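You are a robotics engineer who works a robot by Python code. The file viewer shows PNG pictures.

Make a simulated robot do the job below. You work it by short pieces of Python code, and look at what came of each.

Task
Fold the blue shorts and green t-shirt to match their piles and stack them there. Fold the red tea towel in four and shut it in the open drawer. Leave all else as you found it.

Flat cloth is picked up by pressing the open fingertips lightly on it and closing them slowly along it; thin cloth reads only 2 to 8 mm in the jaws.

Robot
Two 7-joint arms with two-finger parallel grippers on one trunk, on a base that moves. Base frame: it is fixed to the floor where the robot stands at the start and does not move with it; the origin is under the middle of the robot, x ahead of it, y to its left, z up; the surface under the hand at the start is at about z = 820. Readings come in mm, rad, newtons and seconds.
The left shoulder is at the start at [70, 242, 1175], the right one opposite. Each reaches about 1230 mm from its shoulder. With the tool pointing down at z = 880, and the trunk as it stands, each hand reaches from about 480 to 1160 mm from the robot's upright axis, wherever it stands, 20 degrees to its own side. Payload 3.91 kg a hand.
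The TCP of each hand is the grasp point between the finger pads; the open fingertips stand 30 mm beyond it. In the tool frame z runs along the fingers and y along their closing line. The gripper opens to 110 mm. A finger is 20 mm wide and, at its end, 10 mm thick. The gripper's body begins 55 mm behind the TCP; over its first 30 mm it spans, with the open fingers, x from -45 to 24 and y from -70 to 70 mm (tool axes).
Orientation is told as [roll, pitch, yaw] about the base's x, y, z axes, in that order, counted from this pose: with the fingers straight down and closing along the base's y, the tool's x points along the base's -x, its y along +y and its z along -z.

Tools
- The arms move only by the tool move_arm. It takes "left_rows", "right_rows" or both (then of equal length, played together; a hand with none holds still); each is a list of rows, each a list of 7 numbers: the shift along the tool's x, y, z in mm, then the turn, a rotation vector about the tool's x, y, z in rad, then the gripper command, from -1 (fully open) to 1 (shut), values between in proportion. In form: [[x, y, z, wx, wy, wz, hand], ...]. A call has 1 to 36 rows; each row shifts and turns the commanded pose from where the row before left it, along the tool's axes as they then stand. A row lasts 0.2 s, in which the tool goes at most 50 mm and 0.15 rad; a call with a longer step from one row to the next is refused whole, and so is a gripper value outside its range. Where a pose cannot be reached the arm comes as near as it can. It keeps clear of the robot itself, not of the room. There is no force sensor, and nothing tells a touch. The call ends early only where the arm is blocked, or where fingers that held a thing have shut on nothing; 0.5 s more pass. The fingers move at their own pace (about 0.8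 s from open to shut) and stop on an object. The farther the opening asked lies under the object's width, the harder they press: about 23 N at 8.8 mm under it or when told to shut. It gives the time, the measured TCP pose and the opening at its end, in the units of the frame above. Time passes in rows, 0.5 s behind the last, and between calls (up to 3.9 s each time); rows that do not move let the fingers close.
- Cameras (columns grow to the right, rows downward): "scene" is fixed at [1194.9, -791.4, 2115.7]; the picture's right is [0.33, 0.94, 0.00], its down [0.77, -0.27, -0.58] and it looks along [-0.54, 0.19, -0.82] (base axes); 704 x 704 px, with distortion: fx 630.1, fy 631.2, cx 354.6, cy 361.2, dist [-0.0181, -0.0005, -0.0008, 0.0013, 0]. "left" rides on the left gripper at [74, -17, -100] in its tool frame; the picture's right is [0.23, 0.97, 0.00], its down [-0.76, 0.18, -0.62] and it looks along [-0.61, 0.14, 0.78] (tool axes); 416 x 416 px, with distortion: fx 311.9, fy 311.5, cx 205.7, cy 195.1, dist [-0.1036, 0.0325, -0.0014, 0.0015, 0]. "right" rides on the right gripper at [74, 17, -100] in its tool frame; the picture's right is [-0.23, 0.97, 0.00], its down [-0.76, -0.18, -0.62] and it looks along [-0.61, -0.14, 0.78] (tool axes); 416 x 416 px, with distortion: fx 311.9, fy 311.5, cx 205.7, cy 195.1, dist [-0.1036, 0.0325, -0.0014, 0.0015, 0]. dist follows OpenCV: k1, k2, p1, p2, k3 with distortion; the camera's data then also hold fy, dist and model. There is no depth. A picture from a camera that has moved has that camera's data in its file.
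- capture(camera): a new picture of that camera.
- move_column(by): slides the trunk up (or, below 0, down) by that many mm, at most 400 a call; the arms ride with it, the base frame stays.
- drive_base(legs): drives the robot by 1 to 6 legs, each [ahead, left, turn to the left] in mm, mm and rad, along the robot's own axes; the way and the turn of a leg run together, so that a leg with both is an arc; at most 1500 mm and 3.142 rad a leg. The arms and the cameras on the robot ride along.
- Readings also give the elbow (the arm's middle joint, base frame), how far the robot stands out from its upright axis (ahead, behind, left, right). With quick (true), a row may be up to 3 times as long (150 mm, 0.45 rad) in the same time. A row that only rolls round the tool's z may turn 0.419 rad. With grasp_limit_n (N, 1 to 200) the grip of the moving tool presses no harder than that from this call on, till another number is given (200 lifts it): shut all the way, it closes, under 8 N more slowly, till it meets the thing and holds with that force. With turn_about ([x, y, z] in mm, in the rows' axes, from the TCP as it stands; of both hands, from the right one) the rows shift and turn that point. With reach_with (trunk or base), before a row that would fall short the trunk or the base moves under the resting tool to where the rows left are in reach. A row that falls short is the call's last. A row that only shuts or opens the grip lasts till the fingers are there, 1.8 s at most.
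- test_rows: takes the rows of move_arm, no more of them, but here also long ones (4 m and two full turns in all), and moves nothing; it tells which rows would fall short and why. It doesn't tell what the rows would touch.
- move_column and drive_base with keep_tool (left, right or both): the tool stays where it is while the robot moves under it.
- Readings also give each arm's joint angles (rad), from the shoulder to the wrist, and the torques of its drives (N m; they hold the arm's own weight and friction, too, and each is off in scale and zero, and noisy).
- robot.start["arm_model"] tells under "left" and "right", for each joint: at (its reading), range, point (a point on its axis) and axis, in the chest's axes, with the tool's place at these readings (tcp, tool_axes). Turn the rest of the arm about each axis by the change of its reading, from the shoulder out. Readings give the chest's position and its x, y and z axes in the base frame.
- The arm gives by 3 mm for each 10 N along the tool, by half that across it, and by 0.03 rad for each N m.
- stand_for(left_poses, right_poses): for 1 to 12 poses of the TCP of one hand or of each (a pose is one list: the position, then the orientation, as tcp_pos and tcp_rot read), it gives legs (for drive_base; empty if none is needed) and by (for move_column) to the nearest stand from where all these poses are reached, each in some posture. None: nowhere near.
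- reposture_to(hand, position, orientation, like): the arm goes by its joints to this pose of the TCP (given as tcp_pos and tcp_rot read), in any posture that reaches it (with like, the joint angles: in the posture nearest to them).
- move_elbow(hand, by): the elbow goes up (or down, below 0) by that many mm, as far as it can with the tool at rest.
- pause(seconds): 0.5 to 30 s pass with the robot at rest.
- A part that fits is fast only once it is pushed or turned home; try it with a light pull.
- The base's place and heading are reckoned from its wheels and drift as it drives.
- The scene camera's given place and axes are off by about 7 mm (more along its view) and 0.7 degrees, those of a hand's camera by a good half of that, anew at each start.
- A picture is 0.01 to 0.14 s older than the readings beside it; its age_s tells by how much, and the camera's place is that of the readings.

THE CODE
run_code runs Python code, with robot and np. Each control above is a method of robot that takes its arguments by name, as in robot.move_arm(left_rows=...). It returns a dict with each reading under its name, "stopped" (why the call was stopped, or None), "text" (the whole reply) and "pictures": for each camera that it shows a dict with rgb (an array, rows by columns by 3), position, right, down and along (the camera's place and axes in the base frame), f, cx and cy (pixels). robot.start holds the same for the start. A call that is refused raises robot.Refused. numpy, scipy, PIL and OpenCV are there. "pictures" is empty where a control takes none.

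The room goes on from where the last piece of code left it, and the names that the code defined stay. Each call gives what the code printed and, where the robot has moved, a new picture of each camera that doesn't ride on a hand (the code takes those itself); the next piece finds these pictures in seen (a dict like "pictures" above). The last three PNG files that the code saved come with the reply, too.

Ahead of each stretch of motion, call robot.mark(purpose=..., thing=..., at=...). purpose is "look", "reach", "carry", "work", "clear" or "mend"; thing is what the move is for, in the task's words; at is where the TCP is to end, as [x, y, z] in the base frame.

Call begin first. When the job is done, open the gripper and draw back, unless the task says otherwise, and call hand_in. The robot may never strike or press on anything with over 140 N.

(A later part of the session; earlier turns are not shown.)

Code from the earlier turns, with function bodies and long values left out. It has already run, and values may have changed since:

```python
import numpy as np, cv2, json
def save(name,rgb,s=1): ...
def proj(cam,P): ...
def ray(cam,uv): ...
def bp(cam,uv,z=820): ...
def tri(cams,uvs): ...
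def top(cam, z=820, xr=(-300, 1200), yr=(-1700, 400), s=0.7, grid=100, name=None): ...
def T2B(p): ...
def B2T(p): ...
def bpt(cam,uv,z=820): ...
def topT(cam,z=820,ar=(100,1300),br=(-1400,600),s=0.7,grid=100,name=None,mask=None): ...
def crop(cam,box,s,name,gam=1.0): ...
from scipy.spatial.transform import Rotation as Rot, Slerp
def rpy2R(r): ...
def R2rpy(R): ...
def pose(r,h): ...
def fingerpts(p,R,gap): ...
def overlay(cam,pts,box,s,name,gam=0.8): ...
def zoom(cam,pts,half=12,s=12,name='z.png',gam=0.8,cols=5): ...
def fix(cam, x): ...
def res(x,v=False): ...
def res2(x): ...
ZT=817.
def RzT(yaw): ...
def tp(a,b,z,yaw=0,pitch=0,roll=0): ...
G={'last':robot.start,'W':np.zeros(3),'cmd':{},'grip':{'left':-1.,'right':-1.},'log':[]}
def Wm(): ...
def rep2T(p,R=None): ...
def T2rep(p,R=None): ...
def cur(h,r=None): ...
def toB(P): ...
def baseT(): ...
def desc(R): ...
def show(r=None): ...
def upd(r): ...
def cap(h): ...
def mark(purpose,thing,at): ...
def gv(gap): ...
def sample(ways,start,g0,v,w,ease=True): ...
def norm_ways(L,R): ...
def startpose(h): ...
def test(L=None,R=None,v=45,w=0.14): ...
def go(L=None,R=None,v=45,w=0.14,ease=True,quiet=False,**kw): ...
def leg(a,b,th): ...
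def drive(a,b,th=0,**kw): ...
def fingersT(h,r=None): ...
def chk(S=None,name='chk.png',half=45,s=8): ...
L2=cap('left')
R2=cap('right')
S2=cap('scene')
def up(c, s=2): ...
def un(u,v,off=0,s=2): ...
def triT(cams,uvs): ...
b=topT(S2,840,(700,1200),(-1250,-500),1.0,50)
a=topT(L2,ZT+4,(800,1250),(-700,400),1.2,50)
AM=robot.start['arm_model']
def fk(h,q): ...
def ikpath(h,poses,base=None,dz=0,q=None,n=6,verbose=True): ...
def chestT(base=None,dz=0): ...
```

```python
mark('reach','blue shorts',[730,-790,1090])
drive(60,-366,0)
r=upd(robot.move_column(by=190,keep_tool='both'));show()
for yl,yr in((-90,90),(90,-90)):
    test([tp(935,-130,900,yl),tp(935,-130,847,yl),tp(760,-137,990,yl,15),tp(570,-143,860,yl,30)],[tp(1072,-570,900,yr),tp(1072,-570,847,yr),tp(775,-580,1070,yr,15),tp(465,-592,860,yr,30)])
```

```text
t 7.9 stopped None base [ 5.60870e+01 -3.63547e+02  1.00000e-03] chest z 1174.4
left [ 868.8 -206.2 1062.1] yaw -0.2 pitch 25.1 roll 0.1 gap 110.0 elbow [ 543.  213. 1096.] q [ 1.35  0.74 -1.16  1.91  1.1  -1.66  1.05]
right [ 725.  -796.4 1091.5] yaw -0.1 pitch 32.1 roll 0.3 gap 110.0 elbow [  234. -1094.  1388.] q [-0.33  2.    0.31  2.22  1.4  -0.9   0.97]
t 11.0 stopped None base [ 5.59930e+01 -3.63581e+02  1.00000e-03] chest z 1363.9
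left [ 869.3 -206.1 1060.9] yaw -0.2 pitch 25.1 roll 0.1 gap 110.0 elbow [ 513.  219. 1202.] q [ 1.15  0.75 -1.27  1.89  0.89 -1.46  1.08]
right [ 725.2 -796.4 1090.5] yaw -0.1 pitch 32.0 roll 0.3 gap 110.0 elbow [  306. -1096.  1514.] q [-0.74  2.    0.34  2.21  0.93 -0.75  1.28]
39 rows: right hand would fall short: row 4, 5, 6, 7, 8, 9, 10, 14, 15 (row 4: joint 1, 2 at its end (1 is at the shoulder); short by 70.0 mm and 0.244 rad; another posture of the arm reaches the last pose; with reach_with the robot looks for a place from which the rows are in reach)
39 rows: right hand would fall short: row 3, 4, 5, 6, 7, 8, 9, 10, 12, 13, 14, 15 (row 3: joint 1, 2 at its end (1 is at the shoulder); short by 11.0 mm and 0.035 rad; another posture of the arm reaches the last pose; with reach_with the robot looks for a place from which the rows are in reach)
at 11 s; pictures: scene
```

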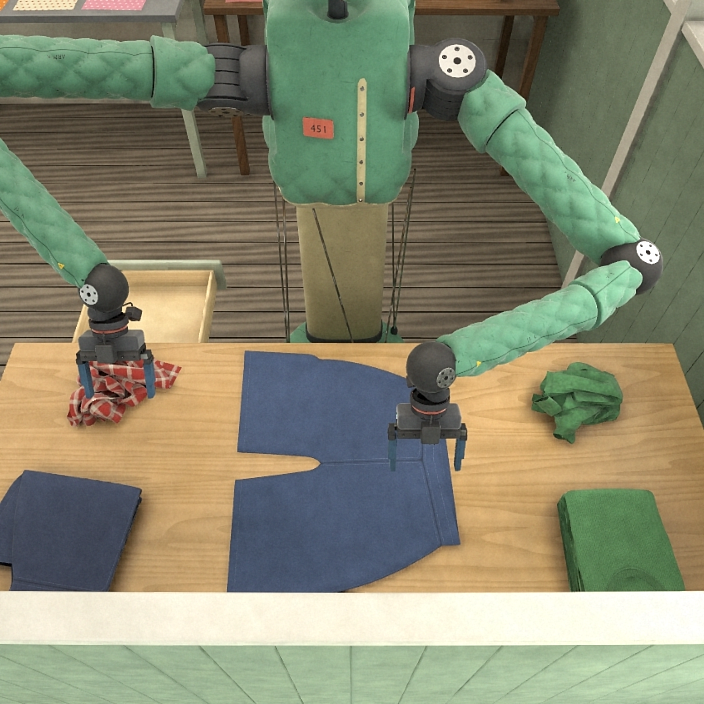

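```python
qR=np.array(G['last']['right_joint angles'])
def sweep(h,q0,q1):
    cp,cR=chestT()
    for t in np.linspace(0,1,9):
        p,R,pts,ax=fk(h,q0*(1-t)+q1*t);print((cR@p+cp).round(0),desc(cR@R),'wr',(cR@pts[5]+cp).round(0),'elb',(cR@pts[3]+cp).round(0))
Pt=tp(900,-660,1020,55,10)
for g in ([1.15,0.75,-1.27,1.89,0.89,-1.46,0.3],[1.3,0.9,-1.6,1.8,0.9,-1.2,0.3]):
    q=ikpath('right',[Pt],q=g);sweep('right',qR,q)
    ikpath('right',[tp(1072,-570,847,90),tp(775,-580,1070,90,15),tp(465,-592,860,90,30)],q=q)
```

```text
right [ 900. -660. 1020.] err 0.0 0.00 q [ 1.16  0.84 -1.28  1.66  1.18 -1.44 -0.17] elb [ 486. -984. 1219.] sw 759
[ 719. -793. 1098.] yaw -0.1 pitch 32.5 roll -0.0 wr [ 617. -793. 1259.] elb [  310. -1093.  1515.]
[ 713. -905. 1107.] yaw -7.5 pitch 32.2 roll -9.2 wr [ 611. -880. 1265.] elb [  232. -1124.  1484.]
[ 697. -978. 1087.] yaw -10.7 pitch 29.2 roll -12.7 wr [ 604. -942. 1249.] elb [  180. -1142.  1424.]
[  691. -1004.  1045.] yaw -9.1 pitch 25.4 roll -11.0 wr [ 610. -971. 1214.] elb [  161. -1146.  1350.]
[ 708. -984.  998.] yaw -2.6 pitch 21.7 roll -6.4 wr [ 638. -964. 1174.] elb [  179. -1137.  1275.]
[ 746. -926.  964.] yaw 8.0 pitch 18.1 roll -1.1 wr [ 687. -923. 1145.] elb [  230. -1116.  1215.]
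[ 798. -843.  955.] yaw 22.0 pitch 14.7 roll 2.8 wr [ 750. -852. 1138.] elb [  307. -1082.  1181.]
[ 852. -750.  974.] yaw 38.1 pitch 11.6 roll 3.5 wr [ 814. -761. 1160.] elb [  397. -1038.  1182.]
[ 900. -660. 1020.] yaw 55.0 pitch 10.0 roll -0.0 wr [ 867. -660. 1207.] elb [ 486. -984. 1219.]
right [1072. -570.  847.] err 0.2 0.00 q [ 1.18  0.3  -1.39  0.71  1.28 -1.33 -1.16] elb [ 616. -730. 1168.] sw 1001
right [ 775. -580. 1070.] err 0.0 0.00 q [ 1.21  0.91 -1.36  2.04  1.11 -1.48 -0.46] elb [  469. -1009.  1247.] sw 610
right [ 465. -592.  860.] err 0.0 0.00 q [ 0.71  1.1  -1.67  2.46  0.1  -1.35  0.02] elb [  305. -1071.  1153.] sw 419
right [ 900. -660. 1020.] err 0.0 0.00 q [ 1.37  0.86 -1.58  1.66  1.29 -1.3  -0.12] elb [ 500. -991. 1289.] sw 759
[ 719. -793. 1098.] yaw -0.1 pitch 32.5 roll -0.0 wr [ 617. -793. 1259.] elb [  310. -1093.  1515.]
[ 708. -908. 1103.] yaw -8.1 pitch 31.7 roll -8.4 wr [ 608. -884. 1263.] elb [  229. -1124.  1486.]
[ 689. -977. 1077.] yaw -11.5 pitch 28.5 roll -10.5 wr [ 598. -947. 1241.] elb [  177. -1142.  1427.]
[ 685. -994. 1029.] yaw -9.6 pitch 24.9 roll -7.4 wr [ 605. -972. 1200.] elb [  161. -1146.  1353.]
[ 705. -963.  981.] yaw -2.6 pitch 21.4 roll -1.8 wr [ 636. -958. 1158.] elb [  186. -1138.  1281.]
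[ 747. -896.  949.] yaw 8.7 pitch 17.8 roll 3.9 wr [ 689. -908. 1130.] elb [  245. -1117.  1229.]
[ 800. -811.  945.] yaw 23.1 pitch 14.2 roll 7.0 wr [ 753. -833. 1128.] elb [  328. -1084.  1209.]
[ 852. -727.  970.] yaw 39.1 pitch 11.1 roll 5.9 wr [ 816. -746. 1155.] elb [  418. -1042.  1229.]
[ 900. -660. 1020.] yaw 55.0 pitch 10.0 roll -0.0 wr [ 867. -660. 1207.] elb [ 500. -991. 1289.]
right [1072. -570.  847.] err 0.2 0.00 q [ 1.25  0.3  -1.62  0.71  1.47 -1.25 -1.14] elb [ 627. -732. 1198.] sw 1001
right [ 775. -580. 1070.] err 0.0 0.00 q [ 1.46  0.91 -1.66  2.04  1.19 -1.34 -0.39] elb [  483. -1012.  1322.] sw 610
right [ 465. -592.  860.] err 0.0 0.00 q [ 0.98  1.07 -1.97  2.46  0.1  -1.34  0.16] elb [  359. -1064.  1192.] sw 419
at 11 s; pictures: none, as the robot has not moved
```

```python
def repost(h,P,like):
    b=toB(P);r=upd(robot.reposture_to(hand=h,position=b[:3],orientation=b[3:],like=[float(x) for x in like]));G['cmd'].pop(h,None);show();return r
Pt=tp(900,-660,1050,55,10)
q=ikpath('right',[Pt],q=[1.25,0.85,-1.45,1.8,0.9,-1.3,0.3])
mark('reach','blue shorts',[1068,-570,900])
repost('right',Pt,q)
Lw=[(tp(935,-132,905,-90),gv(42))];Rw_=[(tp(1062,-570,905,90),gv(42))]
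t=test(Lw,Rw_)
if 'every row' in t: go(Lw,Rw_)
L3=cap('left');R3=cap('right');S3=cap('scene');chk(S3)
save('c1.png',np.hstack([up(L3),up(R3)]))
a=topT(L3,ZT+4,(850,1150),(-300,0),2.5,50);b=topT(R3,ZT+4,(900,1200),(-700,-400),2.5,50);save('c2.png',np.hstack([a,b]))
```

```text
right [ 900. -660. 1050.] err 0.0 0.00 q [ 1.31  0.86 -1.44  1.67  1.27 -1.39 -0.14] elb [ 495. -993. 1272.] sw 753
t 19.9 stopped None base [ 5.59930e+01 -3.63581e+02  1.00000e-03] chest z 1364.9
left [ 869.3 -205.6 1061.3] yaw -0.2 pitch 25.0 roll 0.0 gap 110.0 elbow [ 513.  220. 1204.] q [ 1.15  0.75 -1.27  1.9   0.89 -1.46  1.09]
right [ 900.3 -659.7 1049.8] yaw 55.2 pitch 9.9 roll 0.2 gap 110.0 elbow [ 488. -999. 1272.] q [ 1.31  0.87 -1.43  1.7   1.26 -1.4  -0.13]
13 rows: every row is in reach
t 23.7 stopped None base [ 5.59930e+01 -3.63581e+02  1.00000e-03] chest z 1364.7
left [ 935.  -131.9  905.6] yaw -90.0 pitch -0.1 roll 0.0 gap 42.0 elbow [ 546.  182. 1209.] q [ 1.21  0.66 -1.49  1.42  1.3  -1.38 -0.8 ]
right [1062.8 -570.9  904.5] yaw 89.7 pitch 0.1 roll -0.2 gap 41.8 elbow [ 612. -789. 1214.] q [ 1.26  0.41 -1.49  0.94  1.36 -1.36 -1.02]
 err left [0.  0.1 0.6]
 err right [ 0.8 -0.9 -0.5]
left 407 480
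right 185 545
at 24 s; pictures: scene, chk.png, c1.png, c2.png
```

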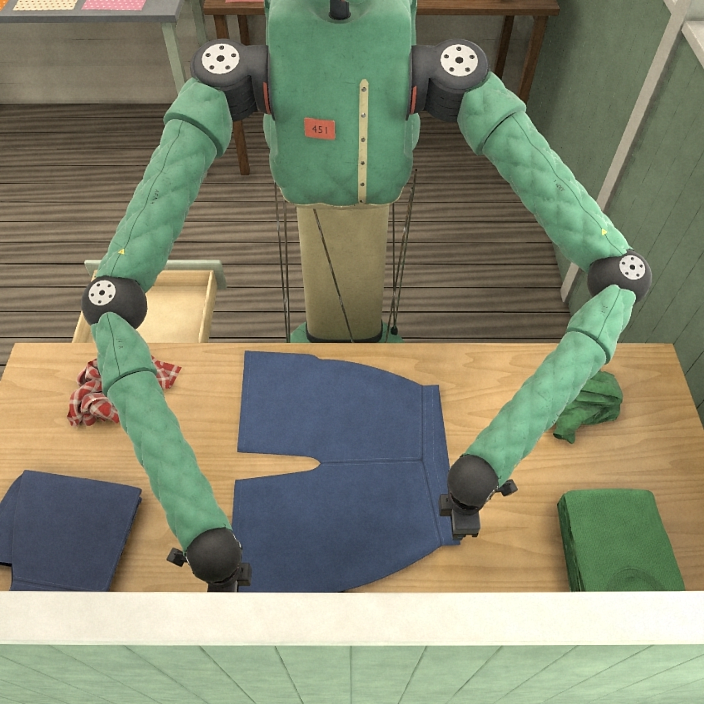

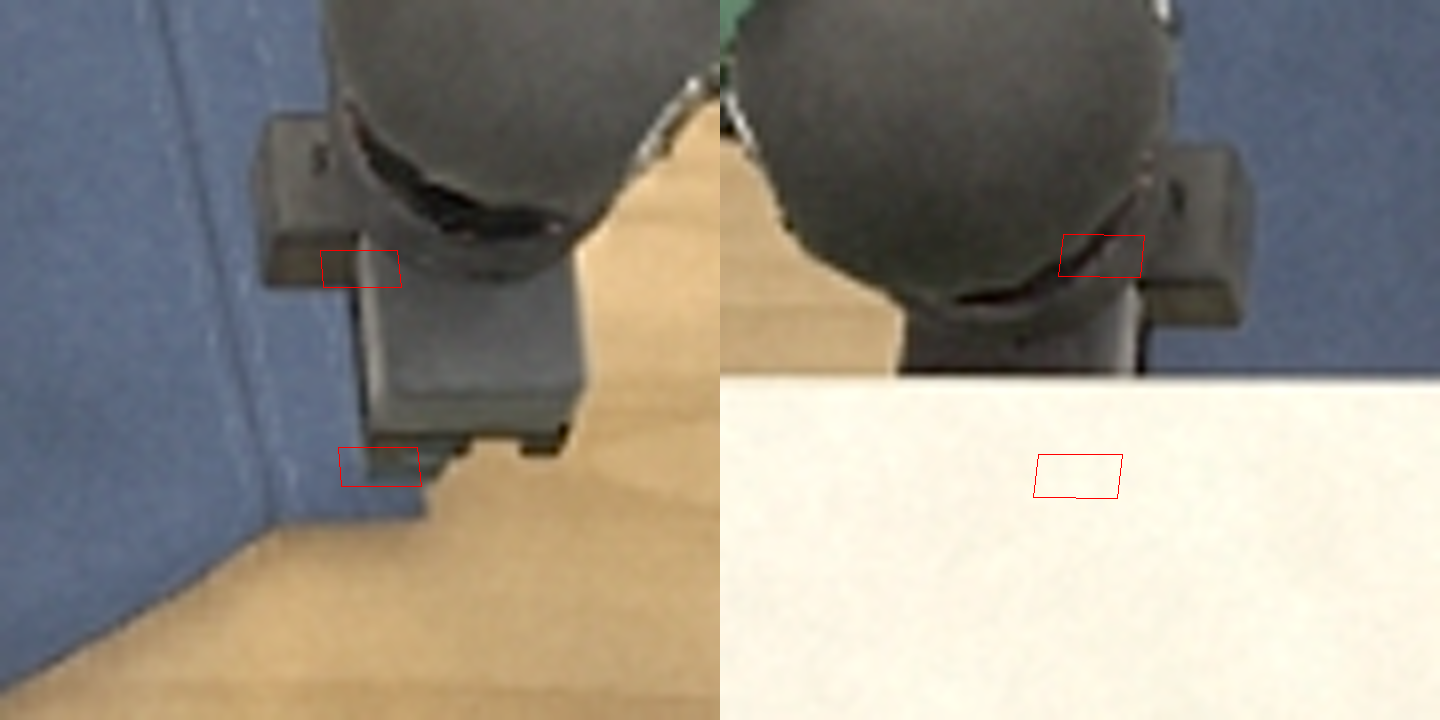

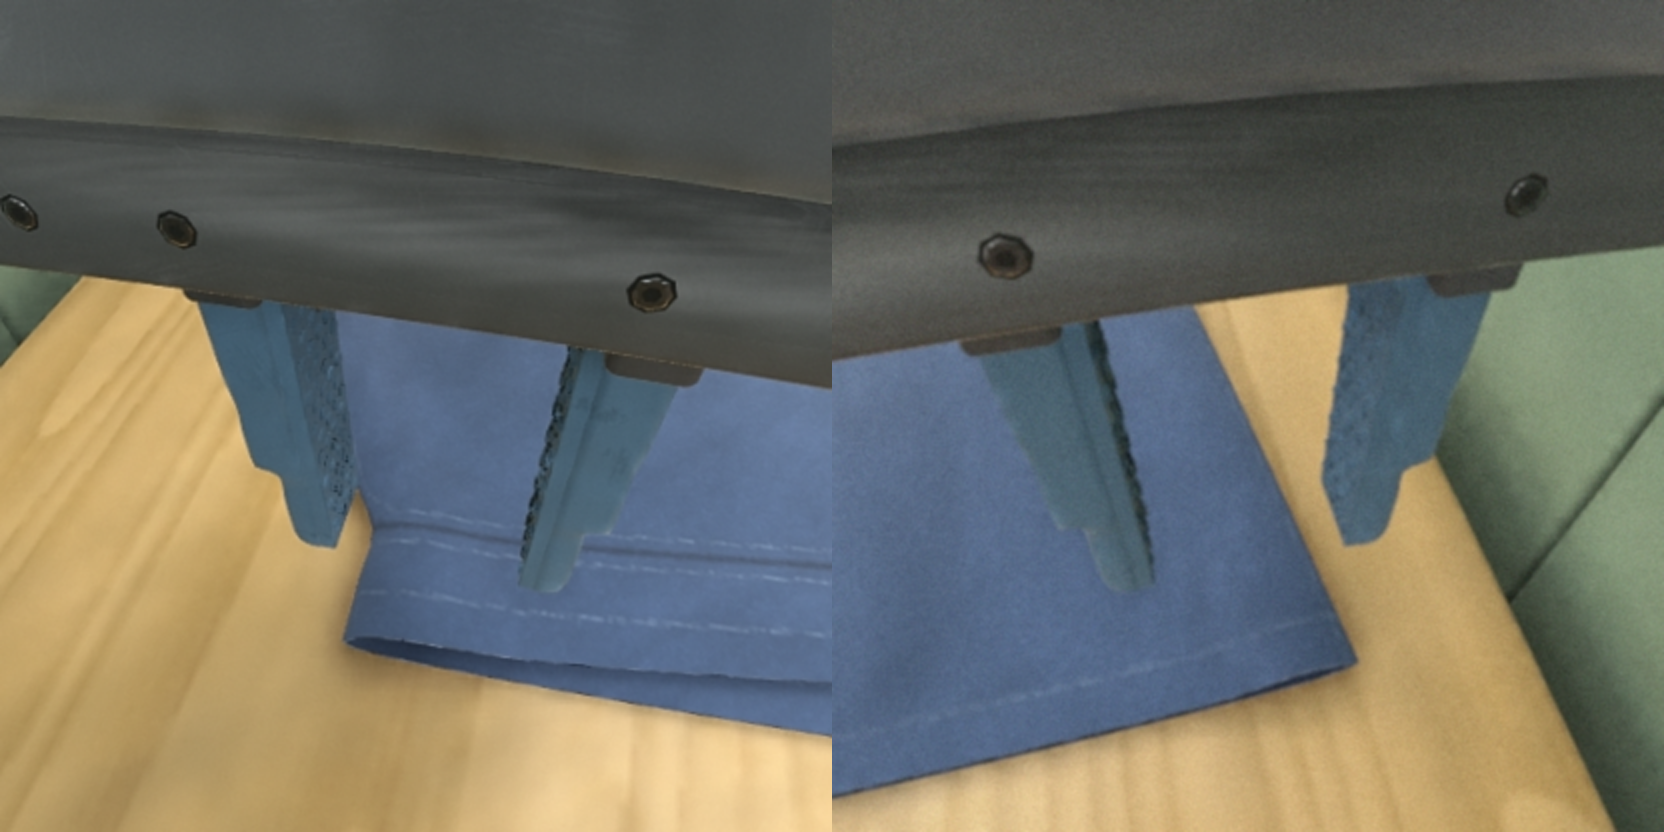

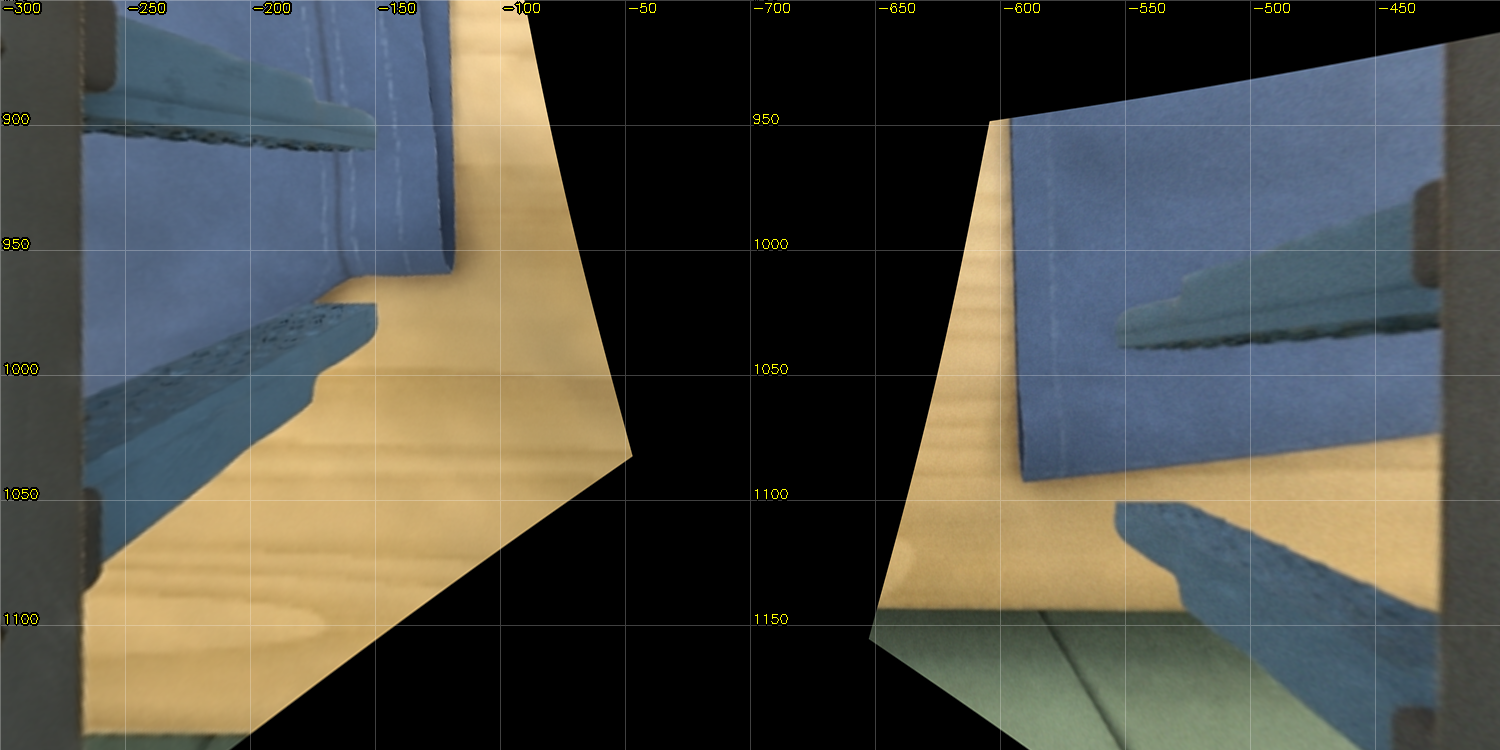

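```python
def shiftW(da,db,dth=0):
    # add a correction (table axes) to the odometry, turning about the base
    old={h:T2rep(*G['cmd'][h]) for h in G['cmd']}
    x,y,_=G['last']['robot x, y, heading'];c=np.array([x,y,0.]);Rw,t=Wm();ct=Rw@c+t+T2B([da,db,0])
    G['Wc']=c;G['W']=np.array([ct[0]-x,ct[1]-y,G['W'][2]+dth])
    G['cmd']={h:rep2T(*old[h]) for h in old}
shiftW(0,5.5)
def tq(): return {h:np.array(G['last'][h+'_joint torques']) for h in('left','right')}
def force(h,t0):
    q=G['last'][h+'_joint angles'];p,R,pts,ax=fk(h,q);J=np.cross(ax,p-pts)/1000.
    f=np.linalg.lstsq(J,tq()[h]-t0[h],rcond=None)[0];return -(chestT()[1]@f).round(1)
t0=tq()
mark('reach','blue shorts',[1067,-571,848])
go([tp(943,-130,851,-90)],[tp(1067,-571,851,90)],v=20)
print(force('left',t0),force('right',t0))
L4=cap('left');R4=cap('right');save('c1.png',np.hstack([up(L4),up(R4)]))
```

```text
t 25.0 stopped None base [ 5.59930e+01 -3.58081e+02  1.00000e-03] chest z 1364.9
left [ 942.7 -130.3  853.3] yaw -90.0 pitch -0.1 roll 0.0 gap 42.0 elbow [ 551.  167. 1187.] q [ 1.17  0.62 -1.51  1.33  1.28 -1.32 -0.83]
right [1067.5 -571.5  852.7] yaw 89.7 pitch 0.1 roll -0.2 gap 41.5 elbow [ 612. -760. 1192.] q [ 1.23  0.36 -1.51  0.83  1.36 -1.3  -1.08]
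 err left [-0.3 -0.3  2.3]
 err right [ 0.5 -0.5  1.7]
[2.8 0.7 1.1] [-1.4  0.4  5.8]
at 25 s; pictures: scene, c1.png
```

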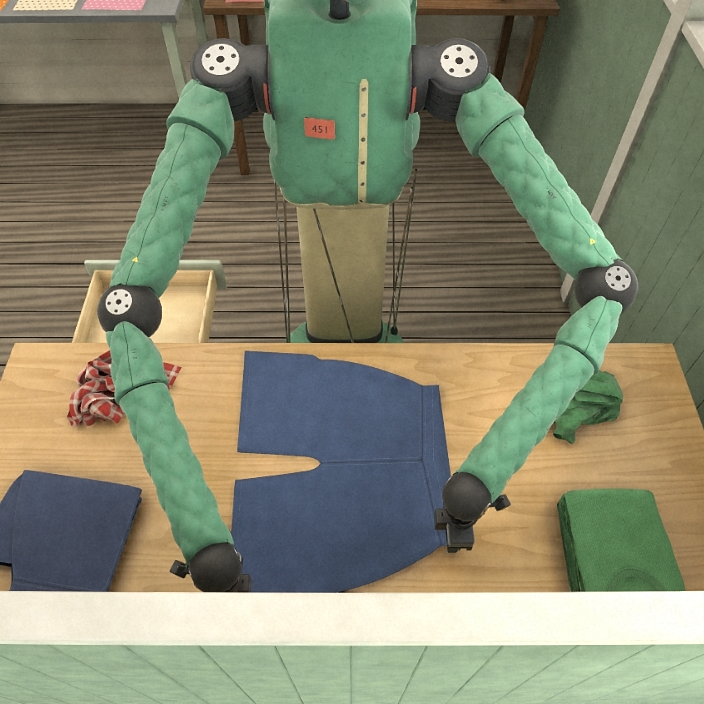

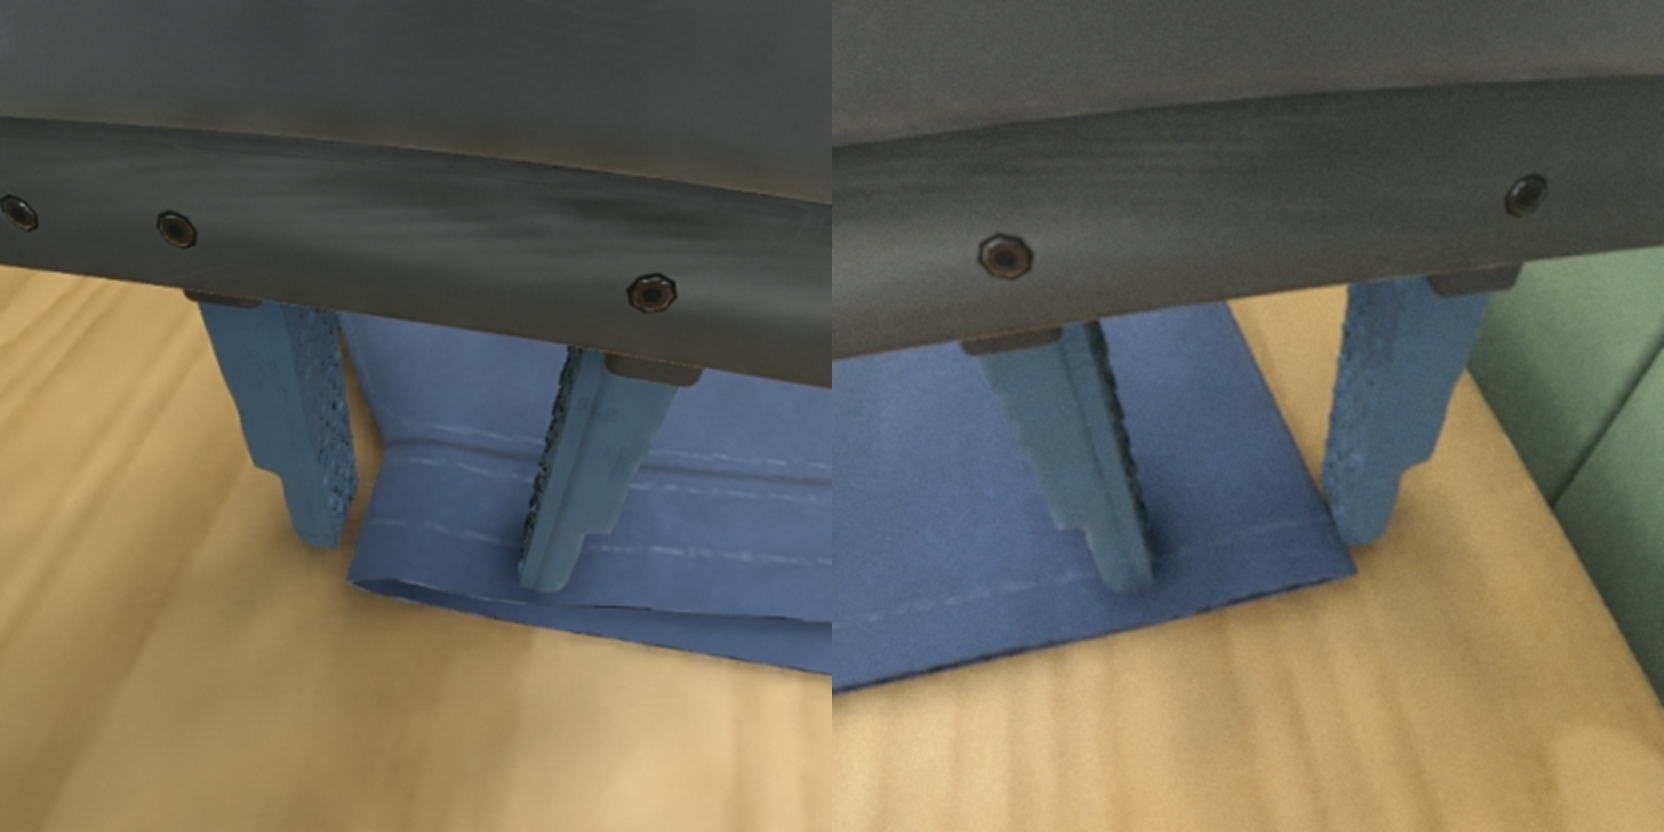

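```python
go([tp(943,-130,846.5,-90)],[tp(1067,-571,846.5,90)],v=20)
print(force('left',t0),force('right',t0))
L5=cap('left');R5=cap('right');save('c1.png',np.hstack([up(L5),up(R5)]))
```

```text
t 25.9 stopped None base [ 5.59930e+01 -3.58081e+02  1.00000e-03] chest z 1365.1
left [ 943.3 -130.2  852.6] yaw -90.1 pitch -0.4 roll 0.1 gap 42.5 elbow [ 553.  163. 1185.] q [ 1.17  0.61 -1.51  1.32  1.29 -1.32 -0.84]
right [1068.2 -571.3  852.2] yaw 89.7 pitch -0.2 roll -0.2 gap 42.0 elbow [ 614. -754. 1191.] q [ 1.22  0.35 -1.51  0.8   1.37 -1.3  -1.1 ]
 err left [ 0.3 -0.2  6.1]
 err right [ 1.2 -0.3  5.7]
[-1.   2.1 11.1] [-1.3  0.1 14.9]
at 26 s; pictures: scene, c1.png
```

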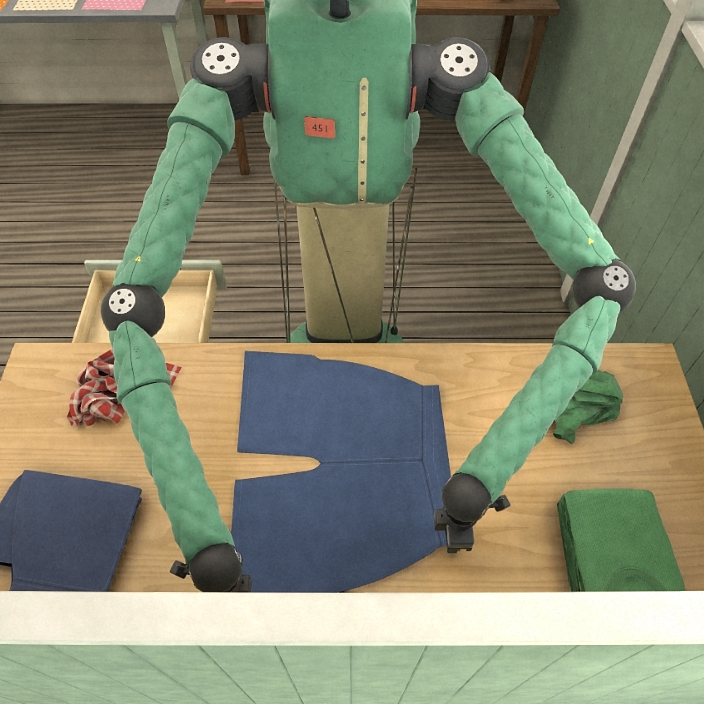

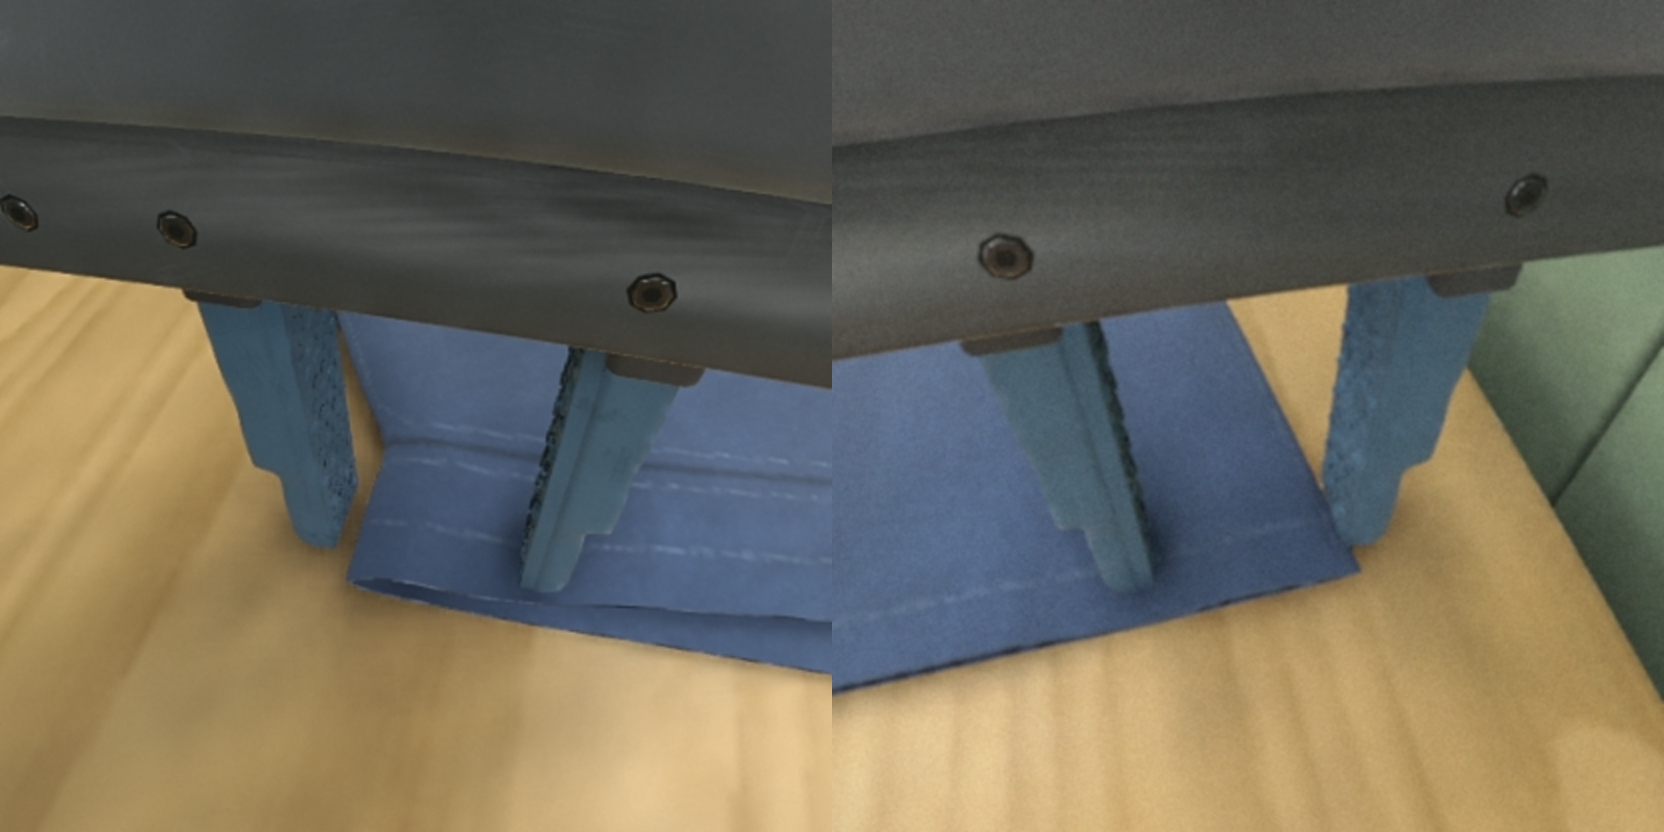

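```python
ZT=820.
def rowsgo(L=None,R=None,quiet=False,**kw):
    "explicit list of (pose,grip) per row"
    rows={};W_={'left':L,'right':R}
    for h,x in W_.items():
        if x is None: continue
        p,Rm=startpose(h);rr=[]
        for (q,Q),g in x:
            rr.append([float(v) for v in list(Rm.T@(q-p))+list(Rot.from_matrix(Rm.T@Q).as_rotvec())+[g]]);p,Rm=q,Q
        rows[h]=rr
    r=upd(robot.move_arm(**{h+'_rows':rows[h] for h in rows},**kw))
    for h in rows:G['cmd'][h]=W_[h][-1][0];G['grip'][h]=W_[h][-1][1]
    if r['stopped']:print('STOPPED',r['text']);G['cmd']={}
    if not quiet:show()
    return r
def closing(P,d,g0,n=7,hold=2,rise=0):
    out=[]
    for i in range(1,n+1):
        t=i/n;out.append(((P[0]+np.array(d,float)*t+[0,0,rise*t],P[1]),g0+(1-g0)*t))
    return out+[out[-1]]*hold
mark('reach','blue shorts',[1057,-571,850])
rowsgo(closing(tp(943,-130,849.5,-90),(-10,0,0),gv(42)),closing(tp(1067,-571,849.5,90),(-10,0,0),gv(42)))
def hands(name='c1.png'):
    global Lc,Rc
    Lc=cap('left');Rc=cap('right');save(name,np.hstack([up(Lc),up(Rc)]));return Lc,Rc
hands();
```

```text
t 27.7 stopped None base [ 5.59930e+01 -3.58081e+02  1.00000e-03] chest z 1364.8
left [ 934.1 -131.   853.3] yaw -90.2 pitch 0.4 roll -0.4 gap 8.0 elbow [ 546.  173. 1185.] q [ 1.16  0.64 -1.51  1.36  1.27 -1.31 -0.82]
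right [1058.9 -571.3  852.7] yaw 90.2 pitch -0.0 roll -0.0 gap 5.2 elbow [ 608. -770. 1190.] q [ 1.22  0.38 -1.51  0.87  1.36 -1.3  -1.07]
at 28 s; pictures: scene, c1.png
```

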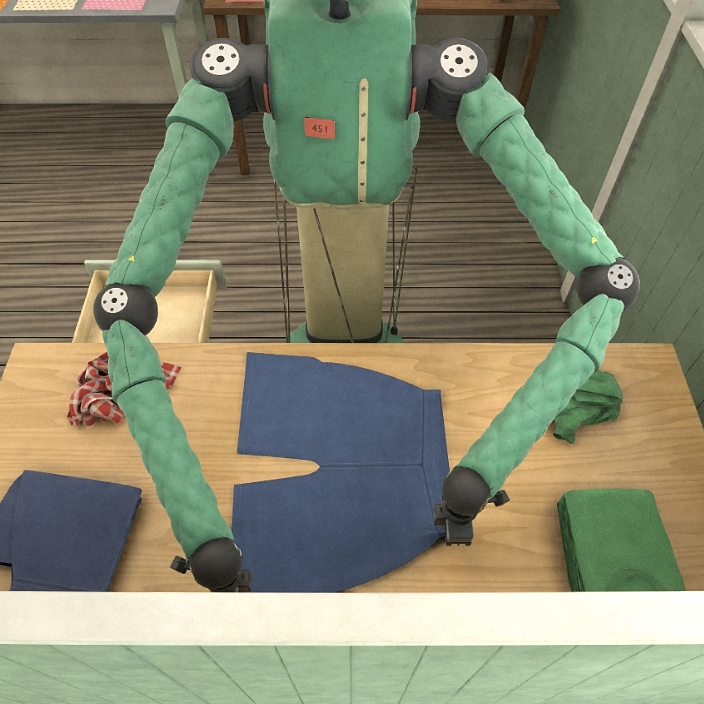

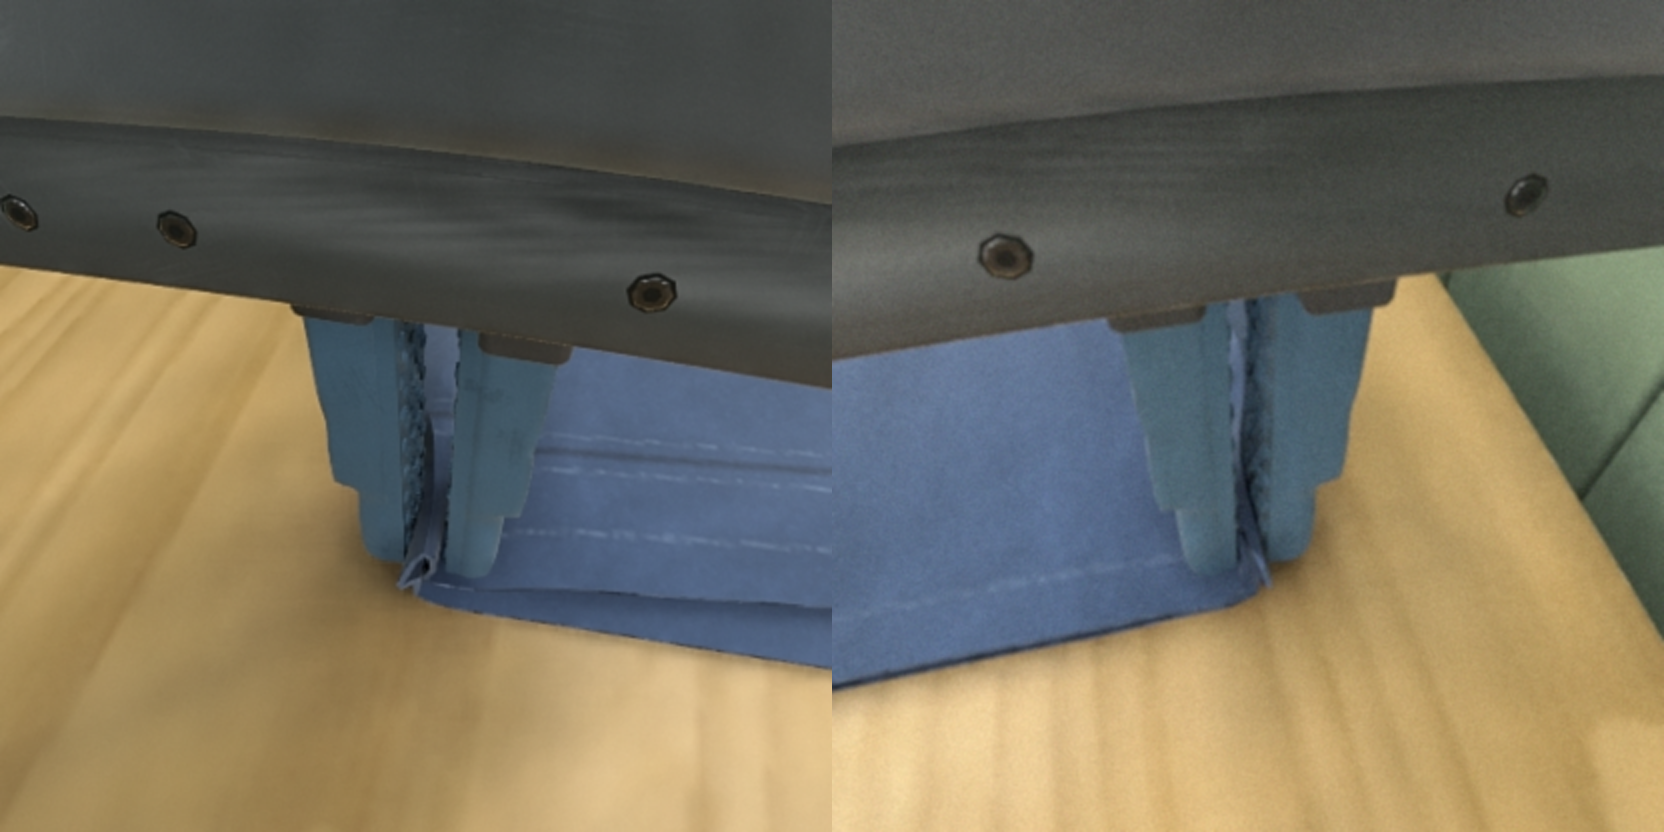

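```python
S=cap('scene')
pts=[(247.3,351.7),(441,390),(319.5,467),(421,464.5),(236.5,454)]
zoom(S,pts,name='c2.png');print(bpt(S,pts,ZT+3).round(1))
def tipp(a,b,z,yaw=0,pitch=0,roll=0):
    "pose given by the fingertip point"
    p,R=tp(a,b,z,yaw,pitch,roll);return (p-30*R[:,2],R)
def arc(h,p1,H,yaw,p_end=0,r_end=0,n=10,t1=1.0,p0=None,t0=0.,p_st=0,r_st=0):
    if p0 is None:
        p,R=startpose(h);p0=p+30*R[:,2]
    p0=np.array(p0,float);p1=np.array(p1,float);out=[]
    for t in np.linspace(t0,t1,n+1)[1:]:
        s=(1-np.cos(np.pi*t))/2;q=p0*(1-s)+p1*s;q[2]+=H*np.sin(np.pi*t)
        y=yaw if np.isscalar(yaw) else yaw[0]*(1-t)+yaw[1]*t
        out.append(tipp(*q,y,p_st+(p_end-p_st)*t,r_st+(r_end-r_st)*t))
    return out
```

```text
[[ 462.1 -601.1  823. ]
 [ 576.3 -120.2  823. ]
 [ 779.9 -409.7  823. ]
 [ 774.  -181.5  823. ]
 [ 747.7 -599.2  823. ]]
at 28 s; pictures: c2.png
```

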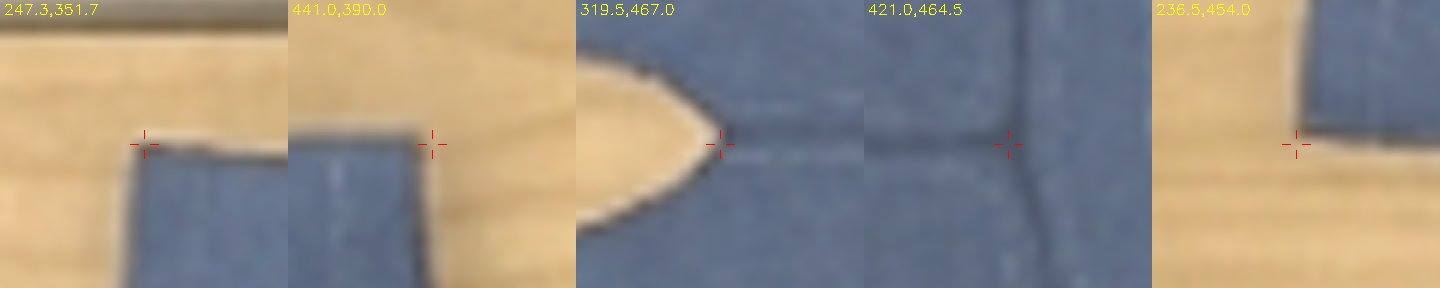

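```python
pl0=cur('left')[0]-[0,0,30];pr0=cur('right')[0]-[0,0,30]
pl1=(608,-138,834);pr1=(503,-584,834)
Lw=arc('left',pl1,100,-90,35,t1=0.88,p0=pl0,n=8);Rw_=arc('right',pr1,175,90,35,t1=0.88,p0=pr0,n=8)
t=test(Lw+[tipp(*pl1,-90,35)],Rw_+[tipp(*pr1,90,35)],v=35)
if 'every row' in t:
    mark('work','blue shorts',tipp(*pr1,90,35)[0]);go(Lw,Rw_,v=35);hands();S=cap('scene');topT(S,ZT+4,(400,900),(-700,-50),2,50,name='top.png')
```

```text
22 rows: every row is in reach
t 33.1 stopped None base [ 5.59930e+01 -3.58081e+02  1.00000e-03] chest z 1364.5
left [ 604.4 -138.   896.6] yaw -90.2 pitch 30.9 roll -0.3 gap 4.5 elbow [ 373.  332. 1188.] q [ 0.96  1.04 -1.64  2.33  0.36 -1.28 -0.07]
right [ 508.1 -583.5  924. ] yaw 89.7 pitch 30.8 roll -0.4 gap 5.0 elbow [  348. -1067.  1199.] q [ 0.96  1.1  -1.75  2.52  0.26 -1.4   0.04]
 err left [ 0.3 -0.2  0.4]
 err right [0.9 0.1 0.2]
at 34 s; pictures: scene, c1.png, top.png
```

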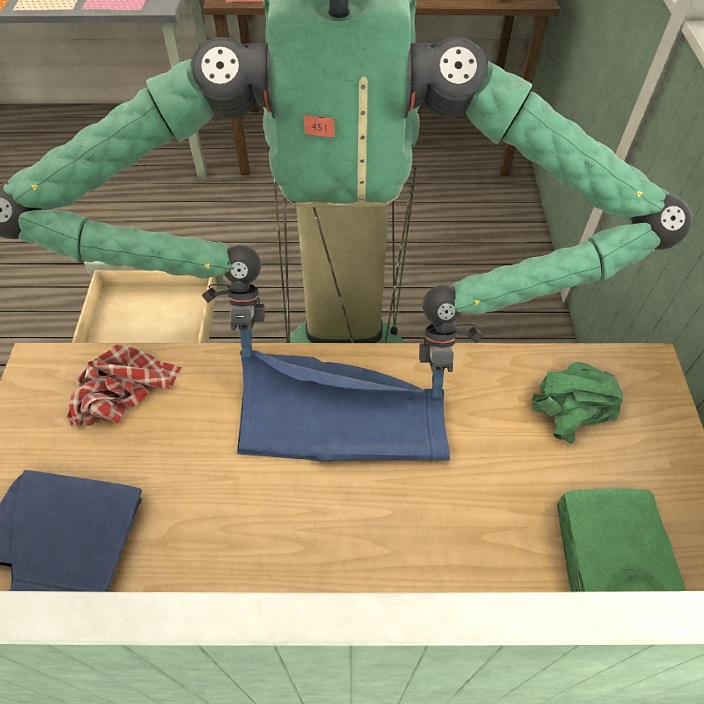

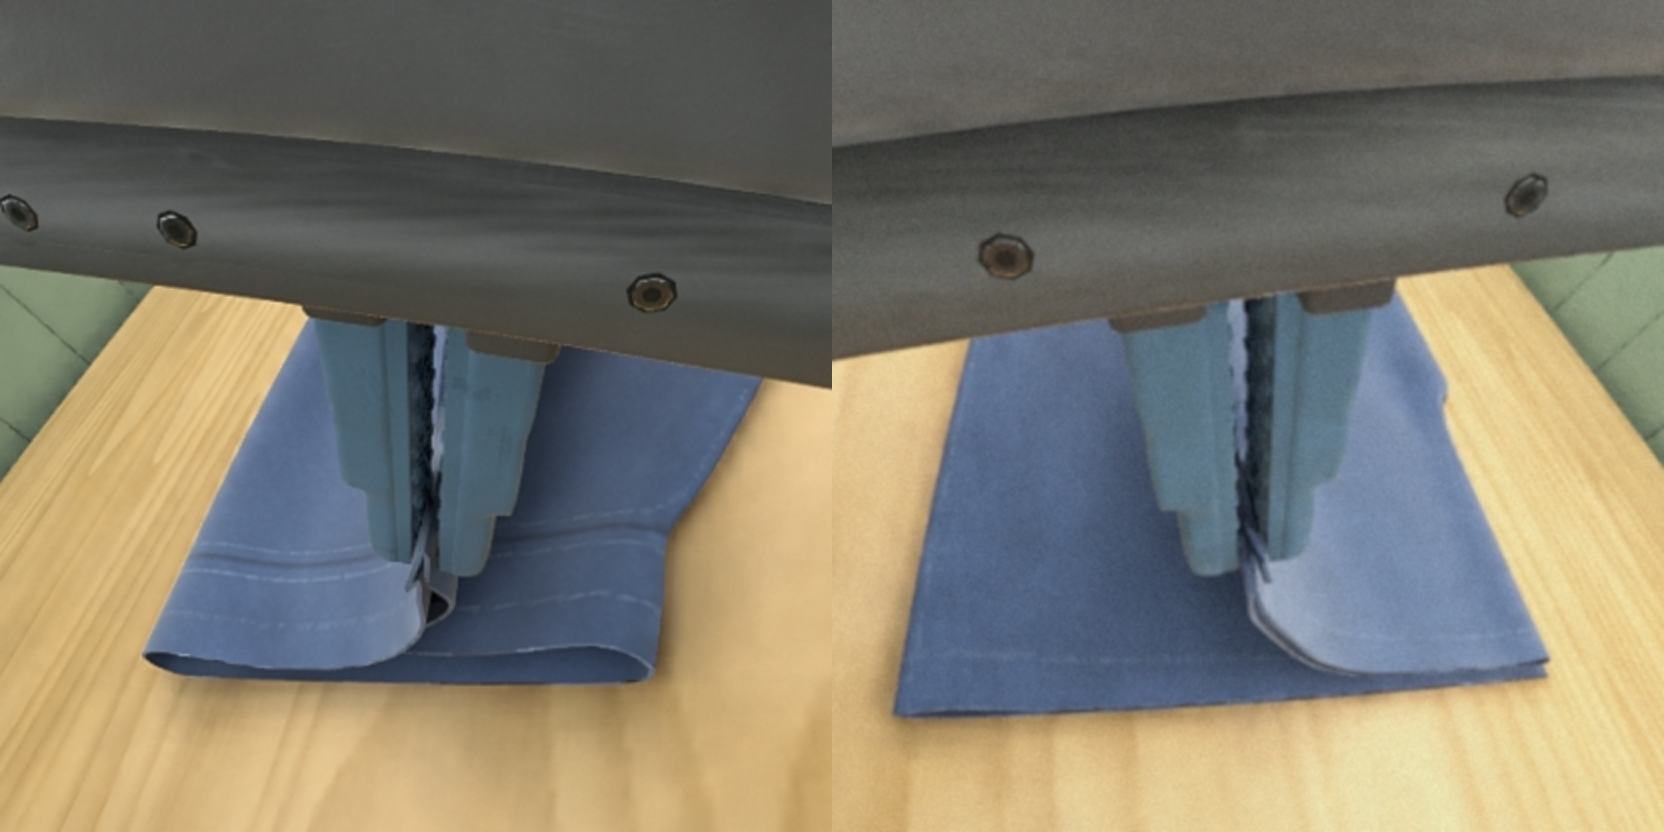

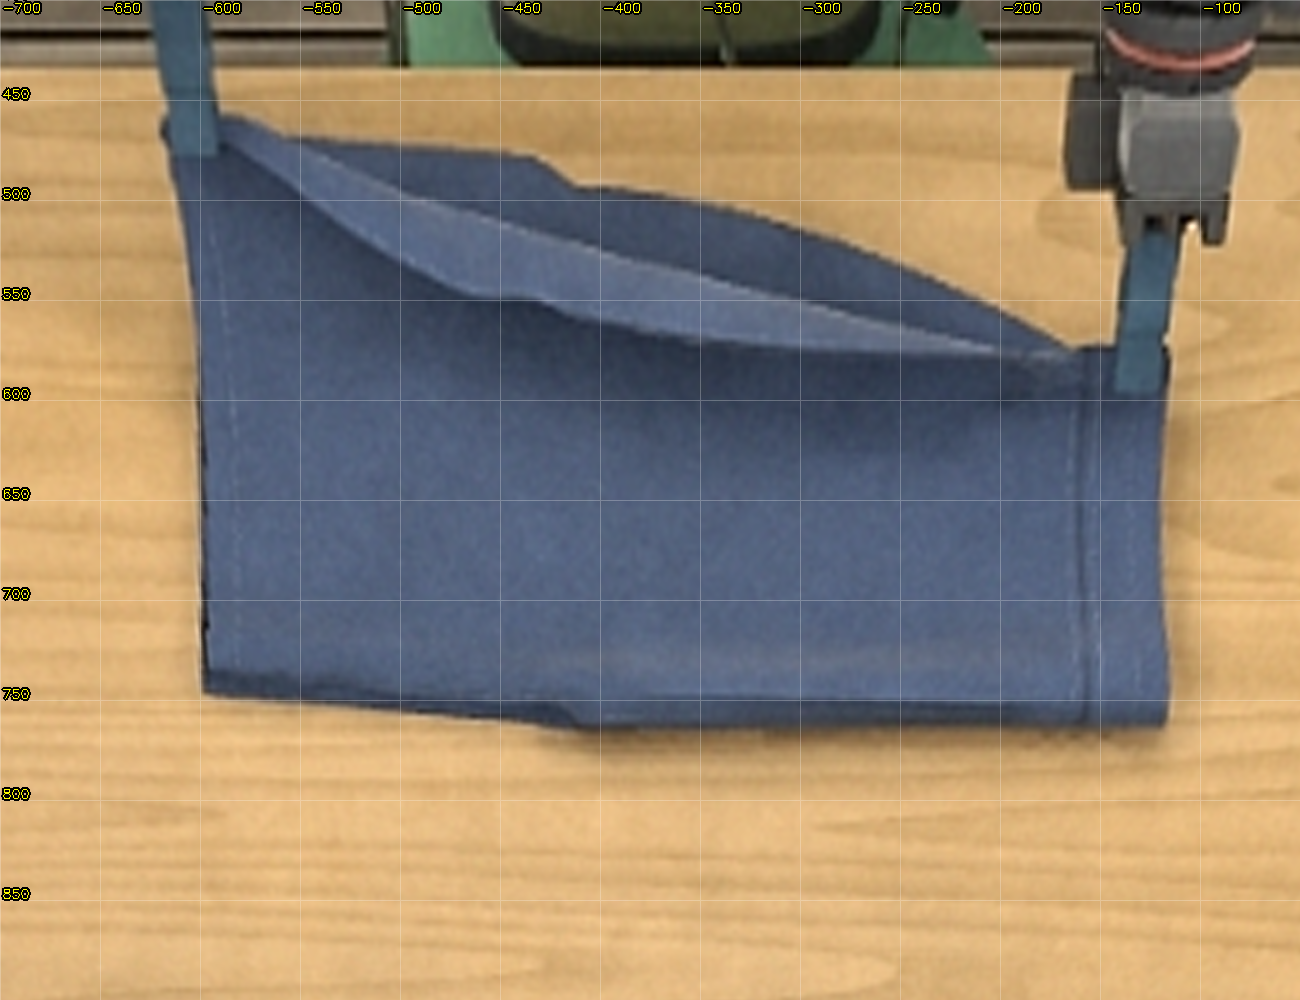

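```python
def back(P,d): return (P[0]-P[1][:,2]*d,P[1])
Pl=tipp(607,-137,840,-90,45);Pr=tipp(505,-583,838,90,38)
Lw=[Pl,(back(Pl,3),gv(22)),(back(Pl,35),gv(32))];Rw_=[Pr,(back(Pr,3),gv(22)),((Pr[0]+[-18,0,22],tp(0,0,0,90,30)[1]),gv(32))]
t=test(Lw,Rw_,v=[25,1.2,14])
if 'every row' in t:
    go(Lw[:1],Rw_[:1],v=25,quiet=True);mark('clear','blue shorts',Rw_[-1][0][0]);go(Lw[1:],Rw_[1:],v=[1.5,14]);hands();S=cap('scene');topT(S,ZT+4,(400,900),(-700,-50),2,50,name='top.png')
```

```text
9 rows: every row is in reach
t 37.3 stopped None base [ 5.59930e+01 -3.58081e+02  1.00000e-03] chest z 1365.2
left [ 561.4 -137.   886.8] yaw -89.7 pitch 45.0 roll -0.1 gap 32.8 elbow [ 336.  337. 1160.] q [ 0.81  1.06 -1.68  2.39 -0.08 -1.33  0.08]
right [ 469.  -583.6  883.5] yaw 89.9 pitch 30.2 roll -0.1 gap 32.8 elbow [  333. -1066.  1178.] q [ 0.87  1.09 -1.8   2.5   0.13 -1.39  0.08]
 err left [0.4 0.  0.8]
 err right [ 0.4 -0.6 -0.1]
at 37 s; pictures: scene, c1.png, top.png
```

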